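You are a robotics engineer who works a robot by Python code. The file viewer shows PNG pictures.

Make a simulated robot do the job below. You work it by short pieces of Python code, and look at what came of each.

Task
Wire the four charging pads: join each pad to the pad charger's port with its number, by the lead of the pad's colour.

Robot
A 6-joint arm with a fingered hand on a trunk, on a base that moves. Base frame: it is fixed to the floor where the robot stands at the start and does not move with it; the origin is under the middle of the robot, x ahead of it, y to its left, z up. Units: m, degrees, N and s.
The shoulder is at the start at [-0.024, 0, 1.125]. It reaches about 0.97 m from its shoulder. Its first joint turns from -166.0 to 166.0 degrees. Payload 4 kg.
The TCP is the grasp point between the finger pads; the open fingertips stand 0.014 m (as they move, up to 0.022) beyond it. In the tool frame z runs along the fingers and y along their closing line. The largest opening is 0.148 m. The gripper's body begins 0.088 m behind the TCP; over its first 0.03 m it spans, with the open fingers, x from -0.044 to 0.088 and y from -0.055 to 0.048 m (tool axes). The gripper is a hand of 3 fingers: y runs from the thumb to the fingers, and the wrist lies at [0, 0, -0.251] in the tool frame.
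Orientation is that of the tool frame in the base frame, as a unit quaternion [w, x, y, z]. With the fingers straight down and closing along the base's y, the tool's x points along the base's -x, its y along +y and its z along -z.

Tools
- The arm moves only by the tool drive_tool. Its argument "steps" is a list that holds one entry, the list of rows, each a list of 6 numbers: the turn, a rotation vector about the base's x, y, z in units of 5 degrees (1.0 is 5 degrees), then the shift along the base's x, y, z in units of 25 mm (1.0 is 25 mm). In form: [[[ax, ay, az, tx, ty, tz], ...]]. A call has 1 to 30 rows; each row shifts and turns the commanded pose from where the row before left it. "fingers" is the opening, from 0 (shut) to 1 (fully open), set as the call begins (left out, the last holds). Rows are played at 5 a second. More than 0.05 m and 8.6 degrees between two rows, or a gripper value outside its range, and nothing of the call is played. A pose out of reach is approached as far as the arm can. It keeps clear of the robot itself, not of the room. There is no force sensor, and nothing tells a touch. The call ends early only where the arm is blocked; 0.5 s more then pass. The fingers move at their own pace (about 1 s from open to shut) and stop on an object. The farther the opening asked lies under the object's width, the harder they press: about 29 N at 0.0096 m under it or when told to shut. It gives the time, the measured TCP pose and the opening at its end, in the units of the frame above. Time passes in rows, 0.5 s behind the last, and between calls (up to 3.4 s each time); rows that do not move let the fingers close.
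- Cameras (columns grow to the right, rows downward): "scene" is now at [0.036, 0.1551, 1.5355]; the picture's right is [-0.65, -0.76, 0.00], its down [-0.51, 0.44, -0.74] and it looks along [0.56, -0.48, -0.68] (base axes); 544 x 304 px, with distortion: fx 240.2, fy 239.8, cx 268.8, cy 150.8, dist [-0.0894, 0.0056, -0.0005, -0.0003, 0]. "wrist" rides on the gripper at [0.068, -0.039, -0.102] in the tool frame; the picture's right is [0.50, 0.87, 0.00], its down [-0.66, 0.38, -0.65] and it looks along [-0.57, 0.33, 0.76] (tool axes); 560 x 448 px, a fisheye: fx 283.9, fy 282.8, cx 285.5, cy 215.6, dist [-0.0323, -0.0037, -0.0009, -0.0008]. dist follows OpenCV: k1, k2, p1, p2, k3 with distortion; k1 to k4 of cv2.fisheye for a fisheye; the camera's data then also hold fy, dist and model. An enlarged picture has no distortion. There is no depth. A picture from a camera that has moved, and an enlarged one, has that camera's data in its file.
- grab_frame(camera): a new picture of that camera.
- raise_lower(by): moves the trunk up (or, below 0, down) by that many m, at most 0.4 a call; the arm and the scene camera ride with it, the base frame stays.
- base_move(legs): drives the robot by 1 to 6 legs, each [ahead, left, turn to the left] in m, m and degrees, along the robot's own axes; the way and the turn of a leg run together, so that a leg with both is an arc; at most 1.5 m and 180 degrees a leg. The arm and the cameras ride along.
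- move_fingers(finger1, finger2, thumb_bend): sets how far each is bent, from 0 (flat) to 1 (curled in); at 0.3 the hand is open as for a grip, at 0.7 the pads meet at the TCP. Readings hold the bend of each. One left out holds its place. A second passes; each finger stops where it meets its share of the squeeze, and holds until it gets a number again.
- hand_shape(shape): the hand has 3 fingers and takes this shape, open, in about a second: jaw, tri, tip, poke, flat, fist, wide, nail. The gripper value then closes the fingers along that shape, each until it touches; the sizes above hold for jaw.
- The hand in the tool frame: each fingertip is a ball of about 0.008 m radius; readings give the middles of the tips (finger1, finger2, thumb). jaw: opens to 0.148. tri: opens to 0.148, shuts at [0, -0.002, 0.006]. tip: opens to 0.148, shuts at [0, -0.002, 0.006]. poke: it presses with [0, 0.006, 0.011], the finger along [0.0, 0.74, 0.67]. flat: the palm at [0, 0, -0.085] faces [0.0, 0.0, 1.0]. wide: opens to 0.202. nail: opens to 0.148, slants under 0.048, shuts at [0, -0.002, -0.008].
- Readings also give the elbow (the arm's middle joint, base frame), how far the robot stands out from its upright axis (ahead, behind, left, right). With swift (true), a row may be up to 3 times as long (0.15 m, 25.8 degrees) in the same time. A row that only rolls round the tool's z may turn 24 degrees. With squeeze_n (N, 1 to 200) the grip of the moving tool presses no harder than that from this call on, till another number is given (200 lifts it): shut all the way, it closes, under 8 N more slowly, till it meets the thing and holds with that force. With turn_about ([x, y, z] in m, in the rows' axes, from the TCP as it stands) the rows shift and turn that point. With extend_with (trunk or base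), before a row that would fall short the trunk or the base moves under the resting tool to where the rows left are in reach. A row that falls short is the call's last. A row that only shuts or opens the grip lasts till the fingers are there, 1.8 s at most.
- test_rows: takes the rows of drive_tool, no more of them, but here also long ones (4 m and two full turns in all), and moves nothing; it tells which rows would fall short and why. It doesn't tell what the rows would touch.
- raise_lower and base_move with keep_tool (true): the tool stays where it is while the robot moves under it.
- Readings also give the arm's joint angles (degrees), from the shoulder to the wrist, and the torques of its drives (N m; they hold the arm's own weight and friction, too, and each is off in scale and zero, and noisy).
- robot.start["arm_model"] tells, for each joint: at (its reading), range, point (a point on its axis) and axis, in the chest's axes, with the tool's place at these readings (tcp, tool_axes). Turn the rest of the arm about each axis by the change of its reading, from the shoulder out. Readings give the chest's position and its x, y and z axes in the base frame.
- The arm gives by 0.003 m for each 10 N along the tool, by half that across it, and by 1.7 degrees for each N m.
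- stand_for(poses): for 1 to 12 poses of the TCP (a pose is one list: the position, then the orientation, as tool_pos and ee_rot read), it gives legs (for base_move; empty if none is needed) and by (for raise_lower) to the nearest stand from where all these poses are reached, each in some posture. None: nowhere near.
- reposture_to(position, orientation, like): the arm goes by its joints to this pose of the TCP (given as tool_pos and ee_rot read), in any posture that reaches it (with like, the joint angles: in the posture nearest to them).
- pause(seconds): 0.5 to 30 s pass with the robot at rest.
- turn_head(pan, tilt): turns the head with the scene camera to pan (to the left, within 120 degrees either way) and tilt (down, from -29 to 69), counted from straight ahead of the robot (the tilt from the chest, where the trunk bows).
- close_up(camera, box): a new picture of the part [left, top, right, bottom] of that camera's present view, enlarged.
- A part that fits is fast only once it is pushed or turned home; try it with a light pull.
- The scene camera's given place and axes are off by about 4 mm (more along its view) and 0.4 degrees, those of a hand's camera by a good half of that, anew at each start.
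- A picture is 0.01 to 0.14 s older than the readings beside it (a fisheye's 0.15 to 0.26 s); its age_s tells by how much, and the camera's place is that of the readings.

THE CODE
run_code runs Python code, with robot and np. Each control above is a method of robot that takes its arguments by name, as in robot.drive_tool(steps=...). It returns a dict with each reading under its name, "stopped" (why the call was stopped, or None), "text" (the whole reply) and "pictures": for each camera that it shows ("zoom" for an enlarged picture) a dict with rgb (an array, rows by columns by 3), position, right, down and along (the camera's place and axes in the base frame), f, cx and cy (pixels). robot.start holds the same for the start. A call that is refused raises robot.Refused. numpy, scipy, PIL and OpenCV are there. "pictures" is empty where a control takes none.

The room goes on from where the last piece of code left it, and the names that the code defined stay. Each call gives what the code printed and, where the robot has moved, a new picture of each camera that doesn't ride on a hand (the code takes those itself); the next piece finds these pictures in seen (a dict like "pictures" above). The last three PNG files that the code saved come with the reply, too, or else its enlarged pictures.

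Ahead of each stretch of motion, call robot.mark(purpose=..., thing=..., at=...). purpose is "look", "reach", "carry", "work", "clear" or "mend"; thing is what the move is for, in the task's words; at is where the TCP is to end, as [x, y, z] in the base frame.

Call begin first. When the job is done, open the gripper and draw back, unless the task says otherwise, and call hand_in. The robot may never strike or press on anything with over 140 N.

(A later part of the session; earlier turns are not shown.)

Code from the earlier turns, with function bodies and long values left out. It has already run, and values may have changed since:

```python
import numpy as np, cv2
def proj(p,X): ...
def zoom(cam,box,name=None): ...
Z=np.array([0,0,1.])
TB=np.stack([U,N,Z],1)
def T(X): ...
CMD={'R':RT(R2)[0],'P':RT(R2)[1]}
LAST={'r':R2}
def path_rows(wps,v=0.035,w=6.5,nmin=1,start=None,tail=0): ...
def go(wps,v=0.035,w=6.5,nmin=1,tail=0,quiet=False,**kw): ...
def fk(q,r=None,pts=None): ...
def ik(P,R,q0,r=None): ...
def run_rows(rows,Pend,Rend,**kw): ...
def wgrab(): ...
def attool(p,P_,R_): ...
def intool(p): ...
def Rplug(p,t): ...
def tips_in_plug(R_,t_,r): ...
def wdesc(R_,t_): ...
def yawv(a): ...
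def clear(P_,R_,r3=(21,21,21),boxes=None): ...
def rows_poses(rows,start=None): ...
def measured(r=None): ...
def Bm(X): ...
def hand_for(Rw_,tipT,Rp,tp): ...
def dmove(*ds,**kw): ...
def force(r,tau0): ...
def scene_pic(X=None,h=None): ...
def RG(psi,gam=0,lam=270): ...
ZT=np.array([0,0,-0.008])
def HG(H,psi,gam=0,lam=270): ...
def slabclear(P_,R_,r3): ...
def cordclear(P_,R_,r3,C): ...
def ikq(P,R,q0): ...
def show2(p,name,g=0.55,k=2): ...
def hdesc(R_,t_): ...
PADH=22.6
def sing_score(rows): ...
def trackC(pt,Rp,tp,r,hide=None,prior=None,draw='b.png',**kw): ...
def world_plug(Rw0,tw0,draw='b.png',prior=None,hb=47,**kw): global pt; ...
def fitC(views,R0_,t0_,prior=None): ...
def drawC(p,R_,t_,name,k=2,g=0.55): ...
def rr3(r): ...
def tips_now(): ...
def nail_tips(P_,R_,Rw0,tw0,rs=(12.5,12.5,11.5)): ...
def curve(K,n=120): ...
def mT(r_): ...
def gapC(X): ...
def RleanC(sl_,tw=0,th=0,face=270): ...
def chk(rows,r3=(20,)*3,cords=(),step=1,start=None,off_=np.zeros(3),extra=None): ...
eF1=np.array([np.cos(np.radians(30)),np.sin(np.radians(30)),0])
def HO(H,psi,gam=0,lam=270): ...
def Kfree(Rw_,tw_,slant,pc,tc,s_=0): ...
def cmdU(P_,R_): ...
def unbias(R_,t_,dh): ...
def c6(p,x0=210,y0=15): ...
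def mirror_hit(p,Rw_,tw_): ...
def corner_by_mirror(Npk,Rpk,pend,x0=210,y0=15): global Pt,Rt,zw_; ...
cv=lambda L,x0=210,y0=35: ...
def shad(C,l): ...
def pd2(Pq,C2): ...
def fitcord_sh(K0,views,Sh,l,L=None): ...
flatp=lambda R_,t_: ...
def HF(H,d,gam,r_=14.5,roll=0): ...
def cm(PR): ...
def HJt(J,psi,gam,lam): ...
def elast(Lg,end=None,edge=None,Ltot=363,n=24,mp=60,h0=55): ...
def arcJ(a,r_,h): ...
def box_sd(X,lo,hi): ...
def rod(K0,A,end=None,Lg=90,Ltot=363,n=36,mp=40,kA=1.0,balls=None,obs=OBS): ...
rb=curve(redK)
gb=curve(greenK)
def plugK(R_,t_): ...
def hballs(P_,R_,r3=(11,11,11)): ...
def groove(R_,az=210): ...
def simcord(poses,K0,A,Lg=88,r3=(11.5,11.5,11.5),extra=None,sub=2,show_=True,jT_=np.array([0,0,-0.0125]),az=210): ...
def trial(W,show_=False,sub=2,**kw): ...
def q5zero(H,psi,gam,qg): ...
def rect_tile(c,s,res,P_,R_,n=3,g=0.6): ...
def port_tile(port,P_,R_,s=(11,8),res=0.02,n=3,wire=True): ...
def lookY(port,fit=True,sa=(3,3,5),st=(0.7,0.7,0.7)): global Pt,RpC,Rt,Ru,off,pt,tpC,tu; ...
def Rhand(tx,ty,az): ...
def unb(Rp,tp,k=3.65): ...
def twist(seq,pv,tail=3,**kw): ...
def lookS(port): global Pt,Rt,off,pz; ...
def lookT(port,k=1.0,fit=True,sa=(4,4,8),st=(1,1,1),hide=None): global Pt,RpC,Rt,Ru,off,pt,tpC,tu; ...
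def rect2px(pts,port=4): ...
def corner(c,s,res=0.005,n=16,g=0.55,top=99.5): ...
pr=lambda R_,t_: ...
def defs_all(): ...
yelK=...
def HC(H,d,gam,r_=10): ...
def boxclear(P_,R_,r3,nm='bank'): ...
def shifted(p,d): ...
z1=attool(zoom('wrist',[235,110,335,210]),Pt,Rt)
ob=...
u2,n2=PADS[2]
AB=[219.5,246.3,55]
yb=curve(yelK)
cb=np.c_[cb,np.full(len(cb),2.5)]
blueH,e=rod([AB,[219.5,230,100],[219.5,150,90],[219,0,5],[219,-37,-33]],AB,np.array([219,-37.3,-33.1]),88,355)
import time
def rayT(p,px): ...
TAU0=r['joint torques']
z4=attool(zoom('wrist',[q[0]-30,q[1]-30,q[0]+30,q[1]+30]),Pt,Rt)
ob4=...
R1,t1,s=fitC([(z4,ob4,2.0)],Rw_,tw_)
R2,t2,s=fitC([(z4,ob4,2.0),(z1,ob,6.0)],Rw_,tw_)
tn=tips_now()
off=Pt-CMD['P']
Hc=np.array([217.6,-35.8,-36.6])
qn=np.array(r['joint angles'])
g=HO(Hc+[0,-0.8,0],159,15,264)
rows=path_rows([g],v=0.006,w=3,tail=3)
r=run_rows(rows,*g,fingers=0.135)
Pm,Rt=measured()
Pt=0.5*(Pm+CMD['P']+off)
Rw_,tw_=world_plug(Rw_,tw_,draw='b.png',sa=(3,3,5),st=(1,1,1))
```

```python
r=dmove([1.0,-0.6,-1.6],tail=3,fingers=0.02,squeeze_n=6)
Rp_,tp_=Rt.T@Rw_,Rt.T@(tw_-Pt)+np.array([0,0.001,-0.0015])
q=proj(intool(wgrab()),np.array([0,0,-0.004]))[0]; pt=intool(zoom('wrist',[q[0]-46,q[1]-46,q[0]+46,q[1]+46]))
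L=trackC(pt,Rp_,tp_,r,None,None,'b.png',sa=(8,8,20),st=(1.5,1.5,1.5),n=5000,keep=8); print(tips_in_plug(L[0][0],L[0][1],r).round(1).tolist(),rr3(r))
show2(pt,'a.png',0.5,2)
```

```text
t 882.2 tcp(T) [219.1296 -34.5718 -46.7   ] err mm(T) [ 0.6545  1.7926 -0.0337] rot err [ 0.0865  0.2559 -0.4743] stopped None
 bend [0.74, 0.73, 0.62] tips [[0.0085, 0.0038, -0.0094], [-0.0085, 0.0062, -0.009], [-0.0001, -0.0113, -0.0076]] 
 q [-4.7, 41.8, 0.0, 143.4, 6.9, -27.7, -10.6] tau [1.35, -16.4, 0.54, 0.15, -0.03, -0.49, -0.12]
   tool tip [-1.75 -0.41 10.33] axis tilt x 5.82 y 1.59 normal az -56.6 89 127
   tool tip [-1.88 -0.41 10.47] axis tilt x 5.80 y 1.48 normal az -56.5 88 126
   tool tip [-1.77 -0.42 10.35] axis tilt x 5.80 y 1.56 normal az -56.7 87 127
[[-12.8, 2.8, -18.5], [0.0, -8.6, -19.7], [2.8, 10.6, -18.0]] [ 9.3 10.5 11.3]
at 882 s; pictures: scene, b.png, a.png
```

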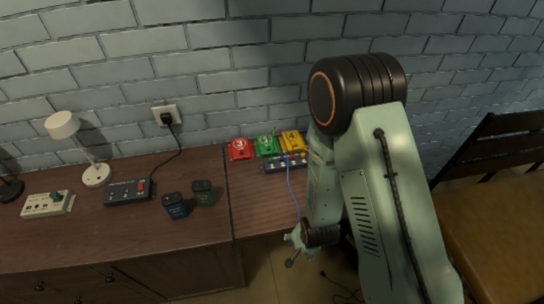

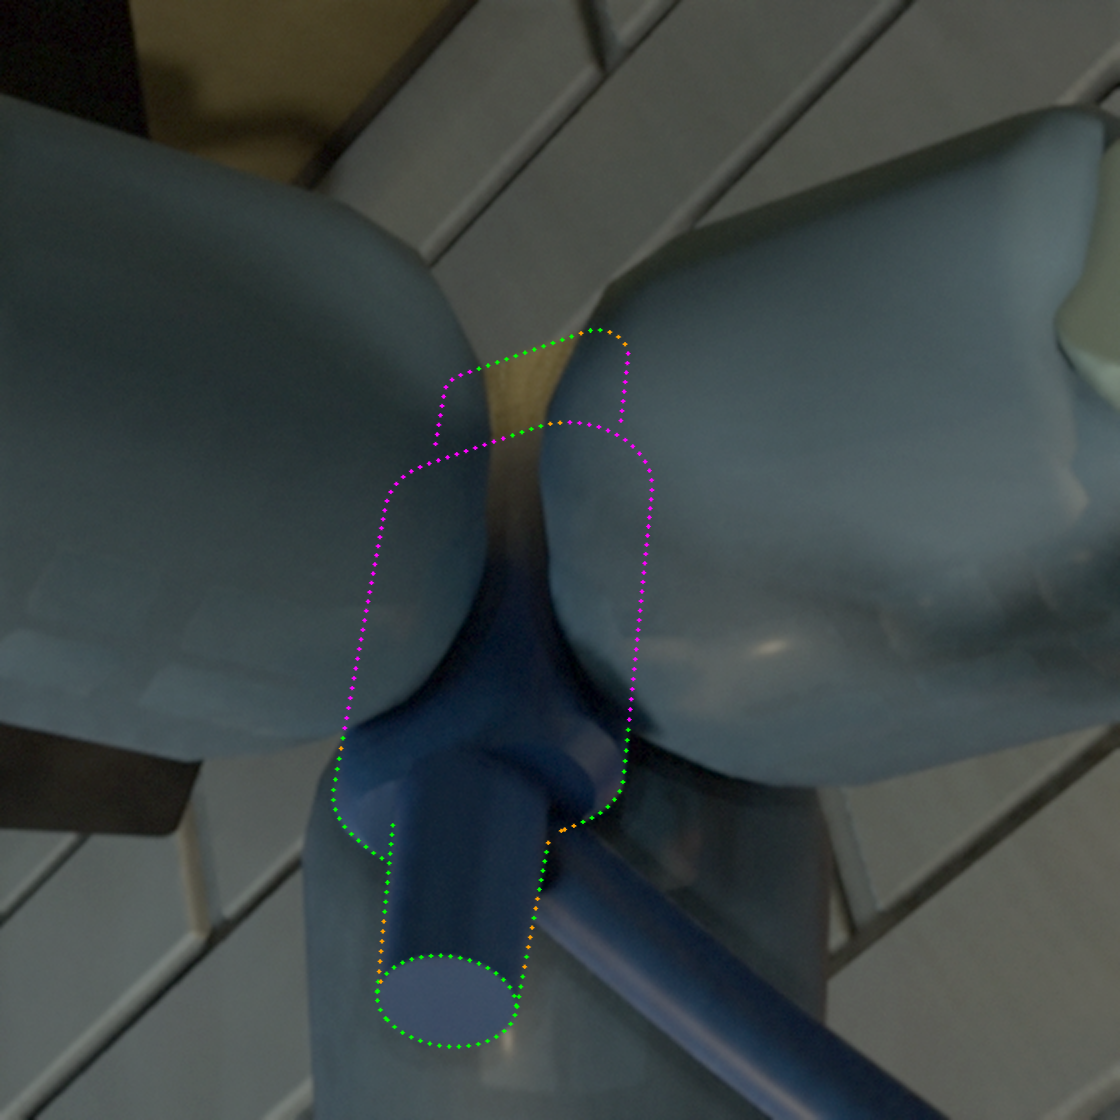

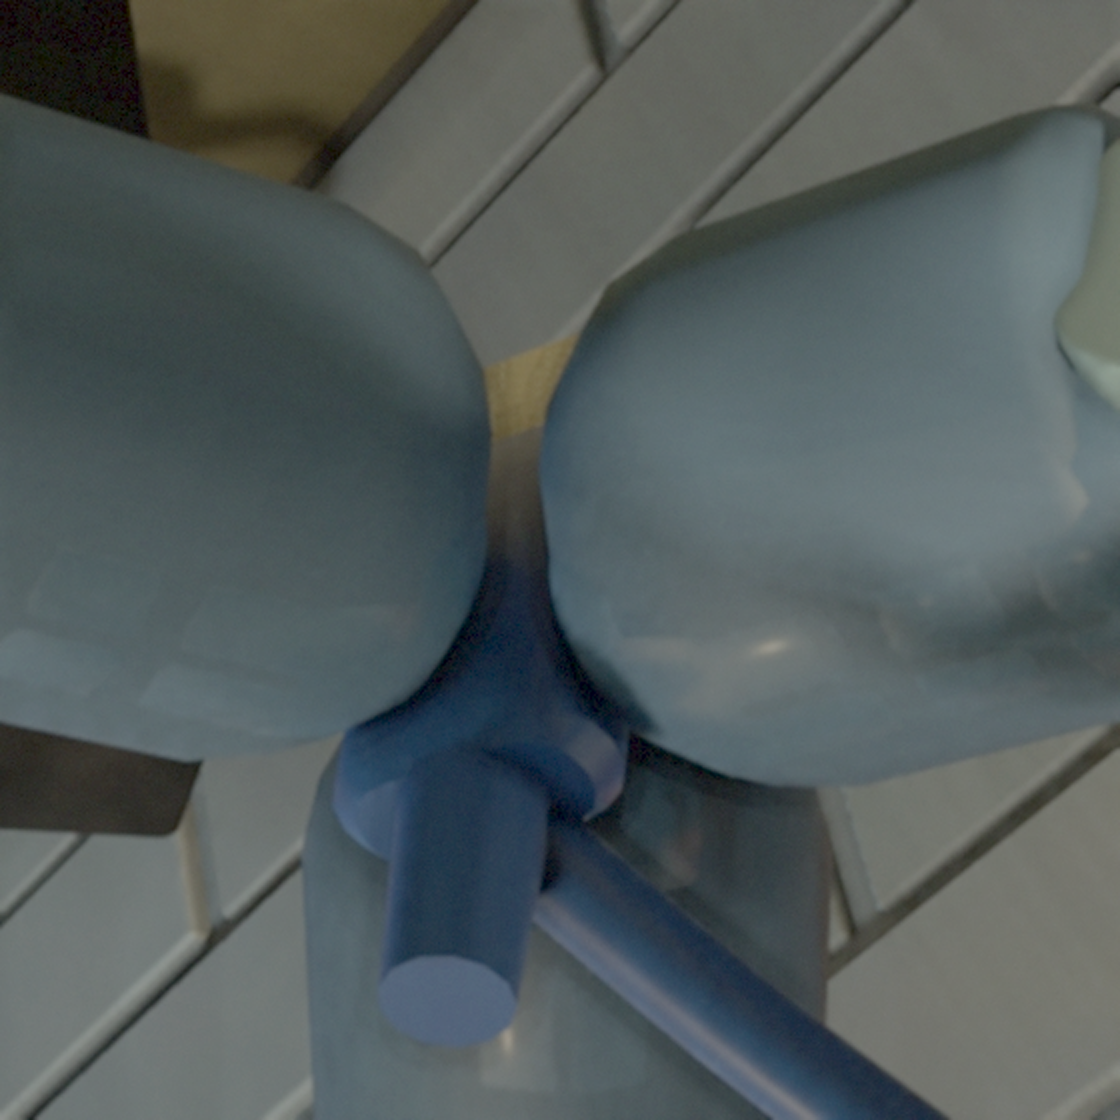

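```python
print(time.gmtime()[3:5], LAST['r']['joint angles'])
RpC,tpC=L[0][0],L[0][1]
tn=tips_now(); print((tn*1000).round(1).tolist())
for k in (0,1.3,2.5):
    Ru,tu=unb(RpC,tpC,k); X=(tn-tu)@Ru*1000; print(k,X.round(1).tolist(),gapC(X))
Ru,tu=unb(RpC,tpC,1.3)
Pm,Rt=measured(); Pt=0.5*(Pm+CMD['P']+off)
print(wdesc(Rt@Ru,Pt+Rt@tu)); jT=tu-Ru[:,2]*0.0245; print('joint now',T(Pt+Rt@jT)*1000)
J0=np.array([218.2,-36.2,-33.0])
cordE=np.array([J0+[-0.5,6,6],[216.5,-17,-13],[215.5,-1,2.5],[215,25,12]])
qn=np.array(LAST['r']['joint angles'])
for psi in (139,133,128):
  for gam,lam in ((13,270),(15,270),(17,270),(15,280)):
    R_=RG(psi,gam,lam); P_=Bm(J0)[0]-R_@jT; n_=(R_@Ru)[:,1]@TB
    print(psi,gam,lam,slabclear(P_,R_,(10.5,)*3),slabclear(P_,R_,(14,)*3),slabclear(P_,R_,(17.8,)*3),cordclear(P_,R_,(14,)*3,curve(cordE)),ik(P_-off,R_,qn)[0][3:],round(np.degrees(np.arctan2(n_[1],n_[0]))%360),((R_@Ru)[:,2]@TB).round(2))
```

```text
(13, 19) [-4.7, 41.8, 0.0, 143.4, 6.9, -27.7, -10.6]
[[6.7, 5.5, -8.5], [-10.2, 7.5, -7.7], [-1.3, -9.5, -7.7]]
0 [[-12.1, 0.3, -17.7], [0.9, -10.6, -18.5], [2.8, 8.5, -18.2]] [-1.4 -0.4 -2.6]
1.3 [[-11.6, -0.4, -16.8], [1.4, -11.3, -17.6], [3.3, 7.8, -17.2]] [-1.8  0.3 -3.2]
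2.5 [[-11.2, -1.0, -15.8], [1.8, -12.0, -16.7], [3.7, 7.1, -16.3]] [-2.2  0.9 -3.8]
tip [220.38 -33.05 -55.4 ] axis [-0.08  0.27 -0.96] (yaw 106.5) top [-0.419 -0.883 -0.213]
joint now [222.3306 -39.6523 -31.8908]
139 13 270 (-1.8, 12) (-3.5, 12) (-5.1, 12) (5.3, 19) [141.8   3.4 -23.8  11.5] 225 [-0.09  0.27 -0.96]
139 15 270 (-0.2, 12) (-1.9, 12) (-3.3, 12) (5.1, 19) [142.9   3.3 -27.4  11.7] 225 [-0.09  0.3  -0.95]
139 17 270 (1.3, 12) (-0.2, 12) (-1.7, 12) (4.9, 19) [144.    3.3 -31.1  11.8] 225 [-0.09  0.34 -0.94]
139 15 280 (0.7, 12) (-0.7, 12) (-1.9, 12) (5.2, 19) [142.9  -4.1 -27.3  16.6] 225 [-0.14  0.3  -0.94]
133 13 270 (-4.6, 12) (-5.9, 12) (-6.9, 10) (5.8, 19) [141.8   3.3 -23.7  17.4] 219 [-0.09  0.28 -0.96]
133 15 270 (-2.9, 12) (-4.2, 12) (-5.3, 10) (5.6, 19) [142.9   3.3 -27.4  17.6] 219 [-0.09  0.31 -0.95]
133 17 270 (-1.2, 12) (-2.5, 12) (-4.1, 9) (5.4, 19) [144.    3.2 -31.1  17.8] 219 [-0.09  0.34 -0.93]
133 15 280 (-1.9, 12) (-2.9, 12) (-5.0, 9) (5.8, 19) [142.9  -4.1 -27.2  22.6] 219 [-0.13  0.31 -0.94]
128 13 270 (-6.1, 12) (-7.0, 10) (-9.0, 9) (6.2, 19) [141.7   3.3 -23.7  22.4] 214 [-0.08  0.29 -0.95]
128 15 270 (-4.4, 12) (-5.4, 10) (-8.0, 9) (6.0, 19) [142.9   3.2 -27.3  22.6] 214 [-0.08  0.32 -0.94]
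128 17 270 (-2.6, 12) (-4.1, 9) (-7.0, 9) (5.9, 19) [143.9   3.2 -31.   22.8] 214 [-0.08  0.35 -0.93]
128 15 280 (-3.3, 12) (-5.0, 9) (-7.9, 9) (6.2, 19) [142.8  -4.2 -27.1  27.6] 214 [-0.13  0.31 -0.94]
at 882 s; pictures: scene
```

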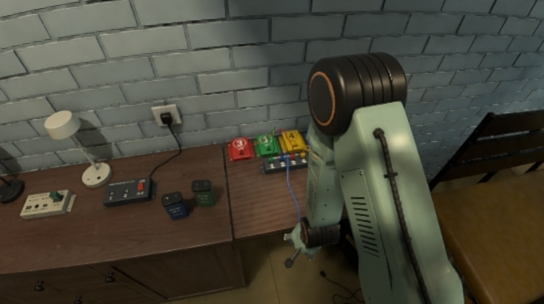

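```python
print(T(CMD['P']+off+CMD['R']@ZT)*1000)
for psi,H_,gam,lam in ((131,[218,-39.5,-34.5],16,272),(131,[218,-39.5,-34.5],14,280),(131,[218,-40,-33],14,280),(135,[218,-39,-34.5],14,280),(127,[218,-40,-33],15,282)):
    P_,R_=HG(H_,psi,gam,lam); n_=(R_@Ru)[:,1]@TB
    print(psi,gam,lam,slabclear(P_,R_,(10.5,)*3),slabclear(P_,R_,(14,)*3),slabclear(P_,R_,(17.8,)*3),cordclear(P_,R_,(17.8,)*3,curve(cordE)),ik(P_-off,R_,qn)[0][3:],round(np.degrees(np.arctan2(n_[1],n_[0]))%360),((R_@Ru)[:,2]@TB).round(2),(T(P_+R_@jT)*1000).round(1))
for psi in (150,154,158):
  for gam in (9,11,13):
    P_,R_=HG([217.8,-36.8,-36.2],psi,gam,268); print(psi,gam,slabclear(P_,R_,(17.8,)*3),slabclear(P_,R_,(11.5,)*3),ik(P_-off,R_,qn)[0][3:])
```

```text
[218.6 -37.2 -38.2]
131 16 272 (6.3, 12) (4.8, 9) (2.2, 9) (2.0, 0) [145.    1.3 -30.1  20.6] 217 [-0.1   0.33 -0.94] [221.  -43.9 -28.4]
131 14 280 (5.1, 12) (3.6, 9) (1.0, 9) (2.0, 0) [143.8  -4.4 -26.1  24.4] 217 [-0.13  0.29 -0.95] [221.2 -43.6 -28.4]
131 14 280 (6.5, 12) (4.4, 9) (1.9, 9) (1.4, 0) [144.   -4.4 -26.   24.4] 217 [-0.13  0.29 -0.95] [221.2 -44.1 -26.9]
135 14 280 (6.2, 12) (4.8, 12) (2.7, 9) (2.9, 0) [143.7  -4.4 -26.   20.4] 221 [-0.13  0.29 -0.95] [221.3 -42.9 -28.3]
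127 15 282 (5.7, 9) (3.4, 9) (1.0, 8) (0.5, 0) [144.5  -6.  -27.7  29.4] 213 [-0.14  0.31 -0.94] [221.1 -44.4 -27. ]
150 9 (3.2, 12) (6.0, 12) [140.3   4.5 -16.9  -1.1]
150 11 (4.8, 12) (7.5, 12) [141.5   4.4 -20.5  -0.8]
150 13 (6.3, 12) (9.0, 12) [142.7   4.3 -24.1  -0.6]
154 9 (0.7, 31) (3.6, 31) [140.3   4.5 -16.9  -5.1]
154 11 (2.4, 31) (5.2, 31) [141.5   4.4 -20.5  -4.8]
154 13 (4.1, 31) (6.9, 31) [142.7   4.3 -24.1  -4.6]
158 9 (-1.7, 31) (1.2, 31) [140.3   4.5 -16.9  -9.1]
158 11 (0.1, 31) (2.9, 31) [141.5   4.4 -20.5  -8.8]
158 13 (1.9, 31) (4.6, 31) [142.7   4.3 -24.1  -8.6]
at 882 s; pictures: none, as the robot has not moved
```

```python
gA=HO([217.5,-38.6,-34.5],132,16,274); gB=HO([217.8,-37.0,-35.8],156,12.5,268)
rowsA=path_rows([gA],v=0.006,w=6,tail=1); rowsB=[[0.]*6]*3+path_rows([gB],v=0.006,w=6,start=gA,tail=4)
cl=[slabclear(P_+off,R_,(10.5,)*3)[0] for P_,R_ in rows_poses(rowsA)]; print(cl); assert min(cl)>2
print(slabclear(gA[0]+off,gA[1],(17.8,)*3),slabclear(gB[0]+off,gB[1],(17.8,)*3))
robot.mark(purpose='mend',thing="small plug of the blue lead: it turned edge-on in the grip, take it square",at=[float(x) for x in gB[0]])
r=run_rows(rowsA,*gA)
r=run_rows(rowsB,*gB,fingers=0.13,squeeze_n=200); TAU0=r['joint torques']
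Pm,Rt=measured(); Pt=0.5*(Pm+CMD['P']+off)
Rw_,tw_=world_plug(Rplug(-Z,yawv(222)),tw_,draw='b.png',sa=(3,3,14),st=(1.5,1.5,1.5))
print(((Pt+tips_now()@Rt.T-tw_)@Rw_*1000).round(1).tolist(),((Pt+Rt@ZT-tw_)@Rw_*1000).round(1))
```

```text
[7.3, 10.1, 10.7, 8.7, 7.2, 6.4, 6.2, 6.2]
(1.9, 9) (2.9, 31)
t 884.1 tcp(T) [217.6951 -35.0104 -43.5   ] err mm(T) [ 0.6903  2.6135 -0.5711] rot err [-0.1866  0.0896 -0.3036] stopped None
 bend [0.74, 0.73, 0.62] tips [[0.006, 0.0047, -0.0092], [-0.0086, 0.0054, -0.0083], [-0.0001, -0.0113, -0.0076]] 
 q [-2.6, 41.4, 0.0, 144.5, -0.4, -29.5, 21.2] tau [1.87, -16.21, 0.39, 0.15, -0.1, -0.37, -0.11]
t 887.5 tcp(T) [219.026  -34.9172 -44.    ] err mm(T) [1.507  1.576  0.3492] rot err [-0.29   -0.0441 -0.1919] stopped None
 bend [0.7, 0.7, 0.58] tips [[0.0152, 0.0091, -0.0083], [-0.0146, 0.009, -0.0085], [0.0, -0.0181, -0.0081]] 
 q [-3.8, 40.4, 0.0, 142.1, 4.9, -22.4, -7.0] tau [1.5, -15.88, -0.16, -0.27, -0.04, -0.44, -0.1]
   tool tip [-1.79 -6.84 15.32] axis tilt x 1.56 y -12.84 normal az -33.5 147 198
   tool tip [-1.81 -6.83 15.34] axis tilt x 1.57 y -12.86 normal az -33.5 147 199
   tool tip [-1.79 -6.85 15.3 ] axis tilt x 1.54 y -12.87 normal az -33.5 147 198
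tip [221.06 -38.33 -60.15] axis [ 0.004 -0.013 -1.   ] (yaw -70.9) top [-0.766 -0.643  0.005]
[[-19.1, 6.4, -26.2], [-2.0, -18.2, -27.0], [11.2, 9.0, -20.6]] [ -2.6   1.2 -24.2]
at 888 s; pictures: scene, b.png
```

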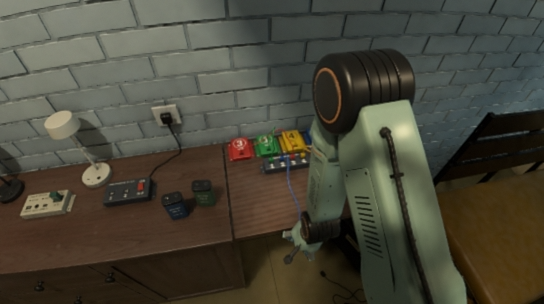

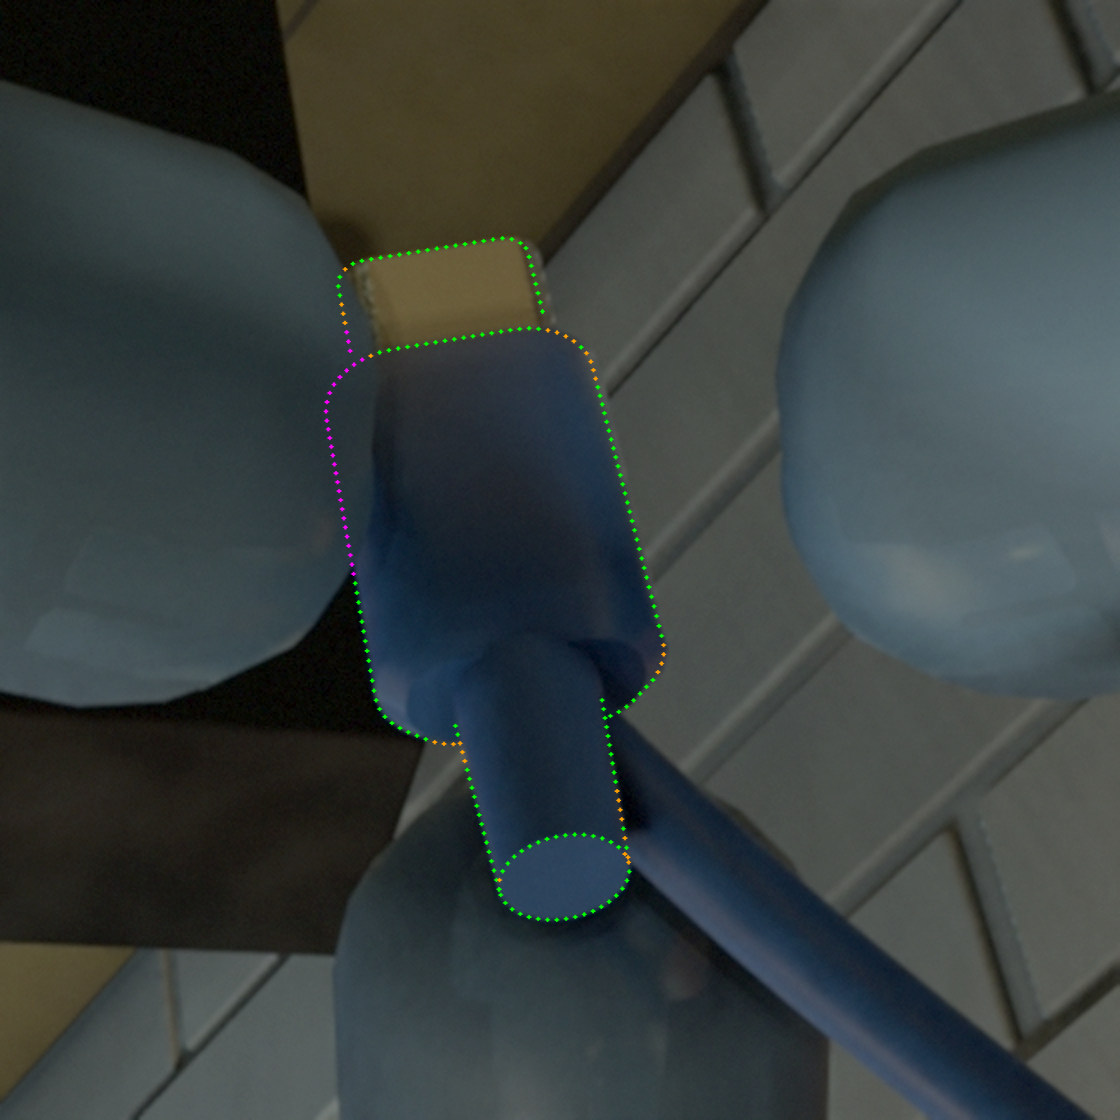

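```python
g=HO(np.array([217.8,-37.0,-35.8])+[1.3,-2.4,-1.6],158,12,268); print(slabclear(g[0]+off,g[1],(17.8,)*3))
r=go([g],v=0.004,w=4,tail=1)
r=dmove([0,0,0],tail=3,fingers=0.02,squeeze_n=6)
Rp_,tp_=Rhand(0,-4,-31),np.array([-1.8,0.5,12.8])/1000
q=proj(intool(wgrab()),np.array([0,0,-0.004]))[0]; pt=intool(zoom('wrist',[q[0]-46,q[1]-46,q[0]+46,q[1]+46]))
L=trackC(pt,Rp_,tp_,r,None,None,'b.png',sa=(8,8,20),st=(1.5,1.5,1.5),n=5000,keep=8); print(tips_in_plug(L[0][0],L[0][1],r).round(1).tolist(),rr3(r))
show2(pt,'a.png',0.5,2)
```

```text
(2.6, 31)
t 888.2 tcp(T) [219.531  -36.2268 -46.5   ] err mm(T) [ 0.7143  2.7346 -0.536 ] rot err [-0.0104  0.0468 -0.4548] stopped None
 bend [0.7, 0.7, 0.58] tips [[0.0152, 0.0091, -0.0083], [-0.0146, 0.009, -0.0085], [0.0, -0.0181, -0.0081]] 
 q [-3.5, 40.9, 0.0, 142.0, 4.2, -22.5, -8.5] tau [1.32, -16.01, 0.8, 0.44, -0.12, -0.48, -0.03]
t 889.6 tcp(T) [219.5017 -36.1311 -46.4   ] err mm(T) [ 0.685   2.8302 -0.436 ] rot err [-0.0104  0.0468 -0.4548] stopped None
 bend [0.74, 0.73, 0.61] tips [[0.0093, 0.0041, -0.0089], [-0.0095, 0.0066, -0.0092], [-0.0001, -0.0111, -0.0089]] 
 q [-3.5, 40.9, 0.0, 142.0, 4.2, -22.5, -8.4] tau [1.69, -15.7, 0.4, 0.11, -0.04, -0.42, -0.08]
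   tool tip [-3.43  0.59 13.32] axis tilt x 4.55 y 0.64 normal az -45.9 83 126
   tool tip [-3.46  0.6  13.38] axis tilt x 4.54 y 0.63 normal az -46.0 82 125
   tool tip [-3.49  0.61 13.4 ] axis tilt x 4.54 y 0.62 normal az -45.8 81 127
[[-12.8, 6.6, -21.1], [-1.1, -8.3, -22.9], [4.5, 11.0, -22.0]] [10.2 11.6 11.1]
at 890 s; pictures: scene, b.png, a.png
```

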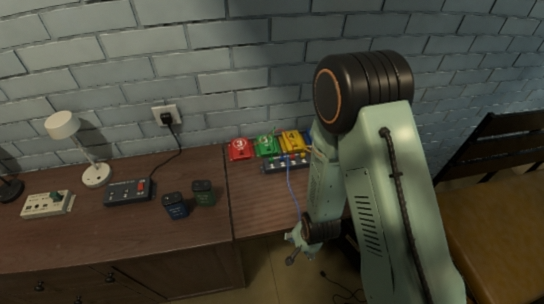

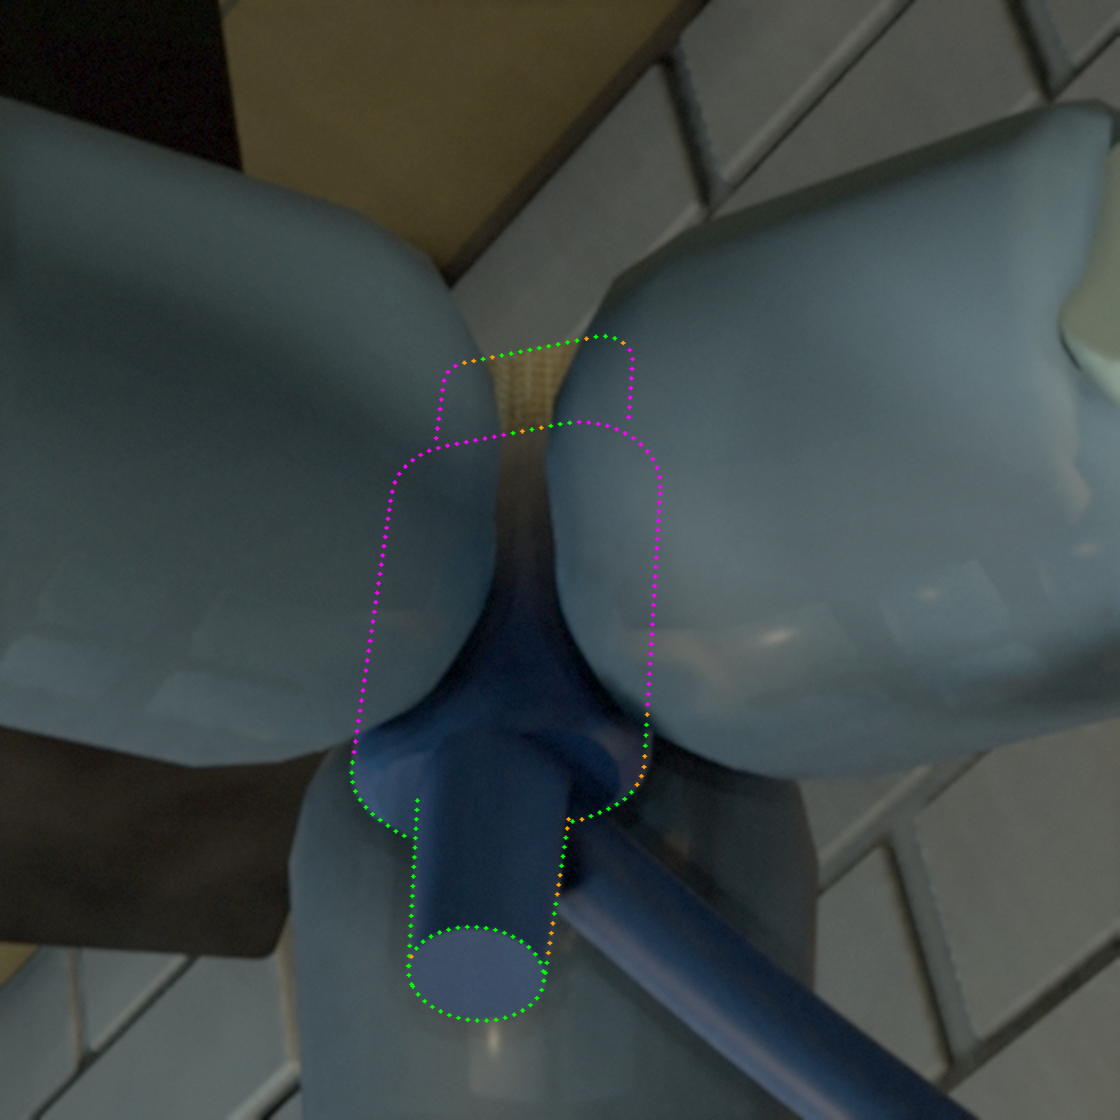

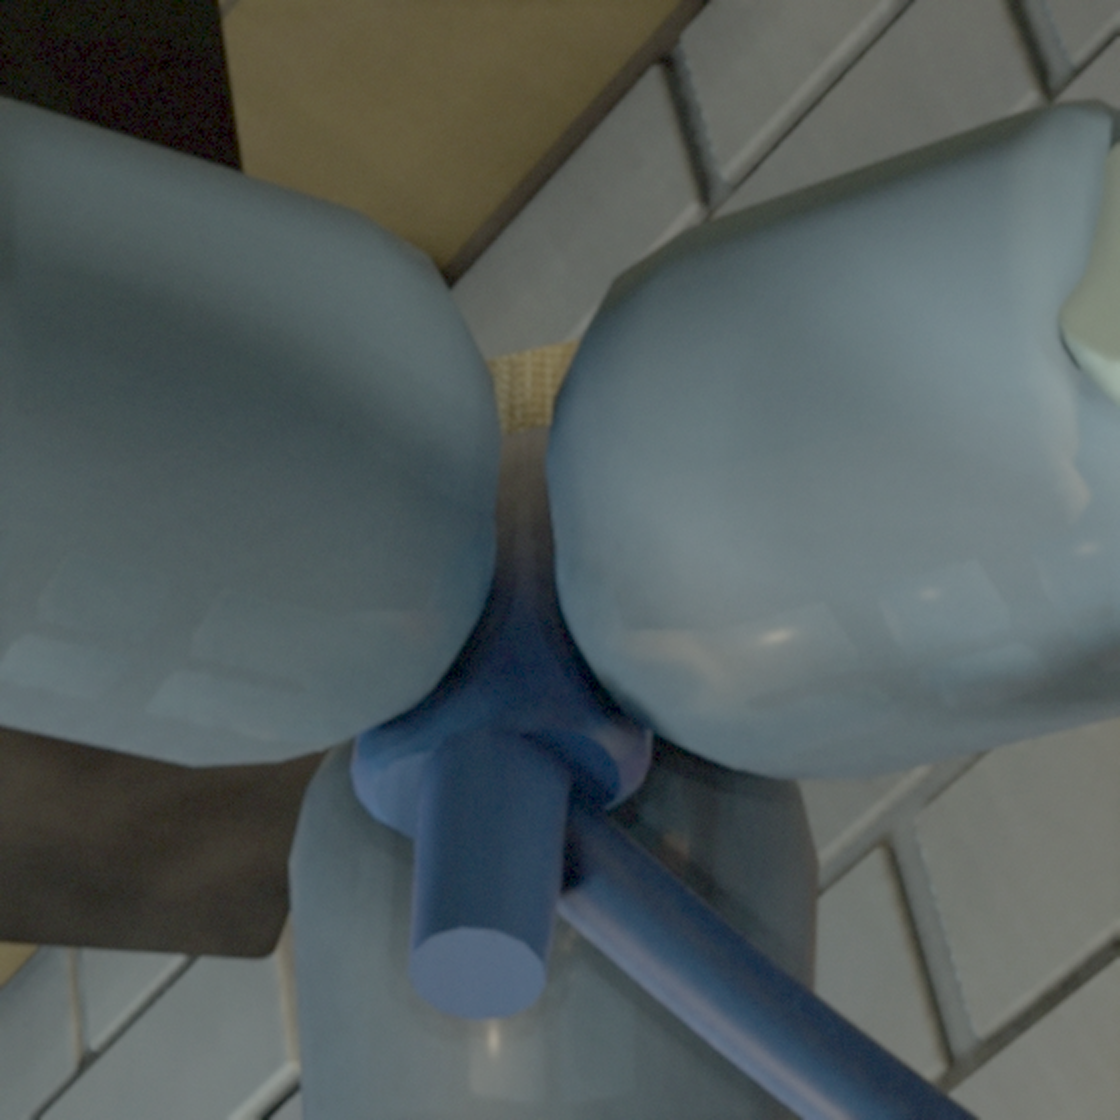

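```python
RpC,tpC=L[0][0],L[0][1]; Ru,tu=unb(RpC,tpC,1.3); jT=tu-Ru[:,2]*0.0245; print(jT*1000)
g6=hand_for(RleanC(0,0,0,face=270),np.array([u2,n2,PADH+4.5]),Ru,tu); print(T(g6[0]+g6[1]@ZT)*1000,(g6[1]@eF1)@TB,g6[1][:,2]@TB)
qn=np.array(LAST['r']['joint angles']); print(ik(*g6,np.r_[18,68,0,38,0,68,-44]),clear(*g6,(11,)*3),cordclear(*g6,(11,)*3,curve(yelK)))
def q5z(H,psi,gam,qg,lo=255,hi=290):
    ls=np.arange(lo,hi,0.5); v=[abs(ikq(*HO(H,psi,gam,l),qg)[4]) for l in ls]; return ls[int(np.argmin(v))]
l1=q5z([219,-44,-5],158,10,qn); W1=HO([219,-44,-5],158,10,l1); qa=ikq(*W1,qn); print(l1,qa.round(1))
l2=q5z([226,10,70],158,1,np.r_[qa[:4],0,20,qa[6]]); W2=HO([226,10,70],158,1,l2); qb=ikq(*W2,np.r_[qa[:4],0,20,qa[6]]); print(l2,qb.round(1))
mid=[fk(qa+(qb-qa)*s,None)[:2] for s in (0.2,0.4,0.6,0.8)]
Wa=[W1]+mid+[W2,HO([262,110,170],160,0),HO([310,205,222],170,0)]
Wb=[HO([372,292,192],184,0),HO([401,318,120],192,2,0),HO([402,318,82],194,3,0)]
res=[]
for v_ in np.arange(0.026,0.036,0.001):
    rows=path_rows(Wa,v=v_,w=7,tail=3); sc=sing_score(rows); res.append((sc[0]-0.1*sc[1],v_,sc))
v_=max(res)[1]; print(max(res)); rowsA=path_rows(Wa,v=v_,w=7,tail=3); rowsB=path_rows(Wb,v=0.028,w=6,start=Wa[-1])
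print([slabclear(P_+off,R_,(11.5,)*3)[0] for P_,R_ in rows_poses(rowsA)[:6]])
ps=[(P_+off,R_) for P_,R_ in rows_poses(rowsA[:-3]+rowsB)]+[HG([403,318,62],194,4,0),g6]
sims=simcord(ps,blueH,AB,extra=cb,az=90,jT_=jT); print(sims[-1][::3].round(0).astype(int).tolist())
```

```text
[ -4.6971  -0.0432 -12.1612]
[400.2451 316.5188  47.0935] [-0.9663 -0.2438 -0.0743] [ 0.0567  0.0124 -0.9971]
(array([ 12.4,  64. ,   0. ,  44.9,  -1.6,  61.2, -55.9]), 0.0) {'table': 37.7} (25.5, 62)
274.5 [ -2.6  33.9   0.  144.1  -0.1 -15.6  -5.5]
281.5 [ -1.4  23.4   0.  130.3  -0.   17.7  -6.8]
(2.43, np.float64(0.031000000000000003), (2.54, 1.1, 143.1))
[12.0, 9.2, 15.8, 33.8, 57.4, 79.1]
[224. -41. -22.] bulge [242. 169. 100.] end az 110 el 18 kink 1 clear 4.0 22 E 3.1
[224. -36.   0.] bulge [255. 183.  95.] end az 94 el -3 kink 5 clear 10.4 19 E 3.5
[226. -21.  23.] bulge [280. 180.  84.] end az 94 el -3 kink 7 clear 10.0 19 E 4.0
[228.  -4.  46.] bulge [298. 180.  72.] end az 94 el -3 kink 8 clear 9.8 19 E 4.7
[232.  11.  70.] bulge [308. 184.  70.] end az 94 el -3 kink 10 clear 9.7 19 E 5.3
[237.  28.  92.] bulge [315. 199.  75.] end az 94 el -3 kink 11 clear 7.8 115 E 5.9
[244.  48. 112.] bulge [323. 205.  74.] end az 94 el -3 kink 12 clear -0.1 184 E 6.6
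[251.  68. 132.] bulge [327. 229.  90.] end az 94 el -3 kink 12 clear 2.0 112 E 7.2
[258.  88. 151.] bulge [327. 251. 104.] end az 94 el -3 kink 12 clear -0.0 111 E 7.8
[266. 108. 170.] bulge [314. 262. 180.] end az 124 el 32 kink 4 clear -0.2 22 E 8.0
[276. 130. 185.] bulge [307. 288. 180.] end az 118 el 27 kink 4 clear 0.1 22 E 8.3
[288. 154. 197.] bulge [292. 315. 177.] end az 109 el 17 kink 4 clear 2.7 22 E 8.5
[300. 177. 210.] bulge [279. 334. 173.] end az 105 el 12 kink 4 clear 4.9 22 E 8.6
[310. 197. 221.] bulge [266. 346. 169.] end az 99 el 4 kink 4 clear 8.2 22 E 8.6
[314. 207. 226.] bulge [261. 350. 168.] end az 97 el 1 kink 4 clear 9.7 22 E 8.6
[320. 215. 223.] bulge [259. 354. 162.] end az 95 el -1 kink 4 clear 10.2 19 E 8.6
[334. 234. 217.] bulge [264. 361. 158.] end az 94 el -3 kink 4 clear 10.8 19 E 8.3
[348. 255. 210.] bulge [263. 369. 147.] end az 94 el -3 kink 5 clear 11.0 19 E 8.1
[363. 277. 202.] bulge [264. 375. 138.] end az 94 el -3 kink 5 clear 11.3 19 E 7.8
[377. 294. 190.] bulge [265. 380. 128.] end az 94 el -3 kink 5 clear 11.6 19 E 7.4
[387. 305. 168.] bulge [266. 383. 115.] end az 94 el -3 kink 5 clear 11.7 19 E 7.0
[396. 314. 145.] bulge [267. 384. 102.] end az 93 el -3 kink 5 clear 11.8 19 E 6.5
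[403. 320. 120.] bulge [268. 384.  89.] end az 93 el -3 kink 5 clear 9.6 95 E 6.0
[405. 321.  97.] bulge [266. 384.  77.] end az 93 el -3 kink 5 clear 3.9 95 E 5.6
[406. 321.  86.] bulge [266. 383.  72.] end az 93 el -3 kink 5 clear 2.1 94 E 5.3
[407. 321.  66.] bulge [266. 383.  68.] end az 93 el -3 kink 4 clear -0.0 95 E 5.0
[403. 319.  52.] bulge [264. 381.  65.] end az 90 el -3 kink 3 clear -0.0 95 E 4.7
[[220, 246, 55], [219, 256, 83], [218, 279, 100], [221, 308, 104], [227, 336, 99], [239, 360, 86], [257, 377, 71], [281, 386, 56], [308, 385, 45], [336, 375, 41], [361, 360, 43], [383, 340, 48], [404, 320, 51]]
at 890 s; pictures: none, as the robot has not moved
```

```python
def trialB(Wm,Lg=88):
    Wa=[W1]+mid+[W2]+Wm
    rowsA=path_rows(Wa,v=0.031,w=7); rowsB=path_rows(Wb,v=0.028,w=6,start=Wa[-1])
    ps=[(P_+off,R_) for P_,R_ in rows_poses(rowsA+rowsB)]+[HG([403,318,62],194,4,0),g6]
    sm=simcord(ps,blueH,AB,extra=cb,az=90,jT_=jT,show_=False,Lg=Lg)
    print(' yel',[int(np.linalg.norm(X[:,None]-yb[None],axis=2).min()) for X in sm]); print(' red',[int(np.linalg.norm(X[:,None]-rb[None],axis=2).min()) for X in sm]); print(' grn',[int(np.linalg.norm(X[:,None]-gb[None],axis=2).min()) for X in sm])
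    print(' ',sm[-1][::6].round(0).astype(int).tolist()); return sm
t0_=time.time()
for Wm in ([HO([248,75,200],158,0),HO([305,200,255],168,0)],[HO([240,80,205],152,0),HO([300,205,250],162,0)]):
    print([ik(*g,qb)[0].round(0).tolist() for g in Wm])
    for Lg in (75,95): trialB(Wm,Lg)
print(time.time()-t0_)
```

```text
[[2.0, 14.0, 0.0, 114.0, 0.0, 45.0, -10.0], [7.0, 27.0, 0.0, 81.0, 1.0, 64.0, -26.0]]
 yel [65, 57, 48, 41, 34, 26, 19, 14, 6, 4, 2, 25, 30, 33, 34, 35, 34, 34, 34, 34, 33, 33, 28, 16, 6, 3, 6, 71, 67]
 red [34, 31, 26, 21, 17, 14, 9, 6, 3, 4, 3, 3, 3, 3, 4, 4, 4, 4, 4, 5, 5, 5, 5, 4, 4, 4, 4, 3, 3]
 grn [40, 40, 40, 40, 41, 41, 41, 40, 40, 40, 40, 40, 40, 40, 40, 40, 40, 40, 40, 40, 40, 40, 40, 40, 40, 40, 40, 38, 38]
  [[220, 246, 55], [220, 282, 98], [229, 339, 96], [259, 380, 67], [309, 385, 40], [361, 359, 40], [403, 320, 51]]
 yel [76, 73, 66, 61, 59, 60, 63, 66, 69, 73, 75, 77, 78, 78, 79, 79, 79, 79, 79, 79, 79, 79, 79, 79, 79, 79, 79, 73, 65]
 red [39, 37, 34, 31, 29, 28, 27, 26, 26, 26, 27, 27, 29, 31, 34, 35, 36, 38, 39, 39, 39, 38, 37, 35, 27, 20, 17, 11, 4]
 grn [39, 39, 39, 40, 40, 39, 39, 39, 39, 39, 39, 39, 37, 31, 25, 23, 22, 19, 17, 17, 19, 21, 22, 25, 28, 30, 31, 34, 34]
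  [[220, 246, 55], [217, 278, 101], [224, 335, 100], [255, 376, 73], [307, 383, 48], [359, 358, 44], [404, 320, 51]]
[[0.0, 14.0, 0.0, 113.0, 0.0, 46.0, -3.0], [7.0, 28.0, 0.0, 80.0, 1.0, 64.0, -19.0]]
 yel [65, 57, 48, 40, 33, 26, 19, 13, 6, 4, 4, 26, 30, 32, 34, 34, 34, 34, 34, 33, 33, 33, 27, 16, 6, 3, 6, 71, 67]
 red [34, 31, 26, 21, 17, 13, 9, 6, 4, 4, 5, 3, 3, 3, 4, 4, 4, 4, 4, 5, 5, 5, 5, 4, 4, 4, 4, 3, 3]
 grn [40, 40, 40, 40, 41, 41, 41, 40, 40, 40, 40, 40, 40, 40, 40, 40, 40, 40, 40, 40, 40, 40, 40, 40, 40, 40, 40, 38, 38]
  [[220, 246, 55], [220, 282, 98], [229, 339, 96], [259, 380, 67], [309, 385, 40], [361, 359, 40], [403, 320, 51]]
 yel [76, 73, 66, 61, 59, 59, 62, 64, 68, 72, 74, 76, 77, 78, 79, 79, 79, 79, 79, 79, 79, 79, 79, 79, 79, 79, 79, 73, 65]
 red [39, 37, 34, 31, 29, 28, 27, 26, 25, 25, 25, 25, 26, 29, 32, 34, 35, 37, 39, 39, 39, 38, 37, 34, 27, 20, 17, 11, 4]
 grn [39, 39, 39, 40, 40, 39, 39, 39, 39, 39, 39, 39, 39, 34, 28, 26, 24, 21, 19, 18, 19, 21, 23, 25, 28, 30, 31, 34, 34]
  [[220, 246, 55], [217, 278, 101], [224, 335, 100], [255, 376, 73], [307, 383, 48], [359, 358, 44], [404, 320, 51]]
158.60604810714722
at 890 s; pictures: none, as the robot has not moved
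```

```python
Wa=[W1]+mid+[W2,HO([246,75,200],157,0),HO([305,200,250],167,0)]
res=[]
for v_ in np.arange(0.027,0.036,0.001):
    rows=path_rows(Wa,v=v_,w=7,tail=3); sc=sing_score(rows); res.append((sc[0]-0.1*sc[1],v_,sc))
v_=max(res)[1]; print(max(res)); rows=path_rows(Wa,v=v_,w=7,tail=3); print(len(rows))
cl=[slabclear(P_+off,R_,(11.5,)*3)[0] for P_,R_ in rows_poses(rows)[:5]]; print(cl); assert min(cl)>3 and max(res)[2][0]>0.8
robot.mark(purpose='carry',thing="small plug of the blue lead to pad 2's port",at=[float(x) for x in g6[0]])
r=run_rows(rows,*Wa[-1],fingers=0.02,squeeze_n=8)
Pm,Rt=measured(); Pt=0.5*(Pm+CMD['P']+off)
q=proj(intool(wgrab()),np.array([0,0,-0.004]))[0]; pt=intool(zoom('wrist',[q[0]-46,q[1]-46,q[0]+46,q[1]+46]))
L=trackC(pt,RpC,tpC,r,None,None,'b.png',sa=(6,6,10),st=(1.5,1.5,1.5),n=4000,keep=8); print(tips_in_plug(L[0][0],L[0][1],r).round(1).tolist(),rr3(r))
wW=attool(wgrab(),Pt,Rt); show2(wW,'a.png',0.6,2)
zs=scene_pic(Bm([280,270,130])[0],60); show2(zs,'c.png',0.6,2)
```

```text
(2.4, np.float64(0.030000000000000002), (2.5, 1.0, 143.1))
19
[12.0, 9.4, 15.8, 33.9, 58.8]
t 893.5 tcp(T) [306.8931 199.6209 241.3   ] err mm(T) [2.2345 0.8445 0.0388] rot err [-0.2626 -0.2498 -0.3242] stopped None
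 bend [0.75, 0.73, 0.62] tips [[0.0055, 0.0029, -0.0105], [-0.0095, 0.0067, -0.0073], [-0.0001, -0.0111, -0.0089]] 
 q [7.2, 27.6, 0.0, 80.9, 0.8, 64.1, -24.3] tau [1.35, -20.89, 0.34, -6.1, -0.04, -0.26, -0.06]
   tool tip [-4.65 -0.12 14.54] axis tilt x 10.27 y 2.08 normal az -59.0 75 118
   tool tip [-4.73 -0.12 14.6 ] axis tilt x 10.24 y 2.03 normal az -59.5 75 120
   tool tip [-4.73 -0.11 14.61] axis tilt x 10.24 y 2.05 normal az -59.5 75 120
[[-14.0, 3.4, -22.8], [-2.9, -7.7, -22.1], [-1.8, 12.4, -22.7]] [ 6.2 11.6 11.1]
at 894 s; pictures: scene, b.png, a.png, c.png
```

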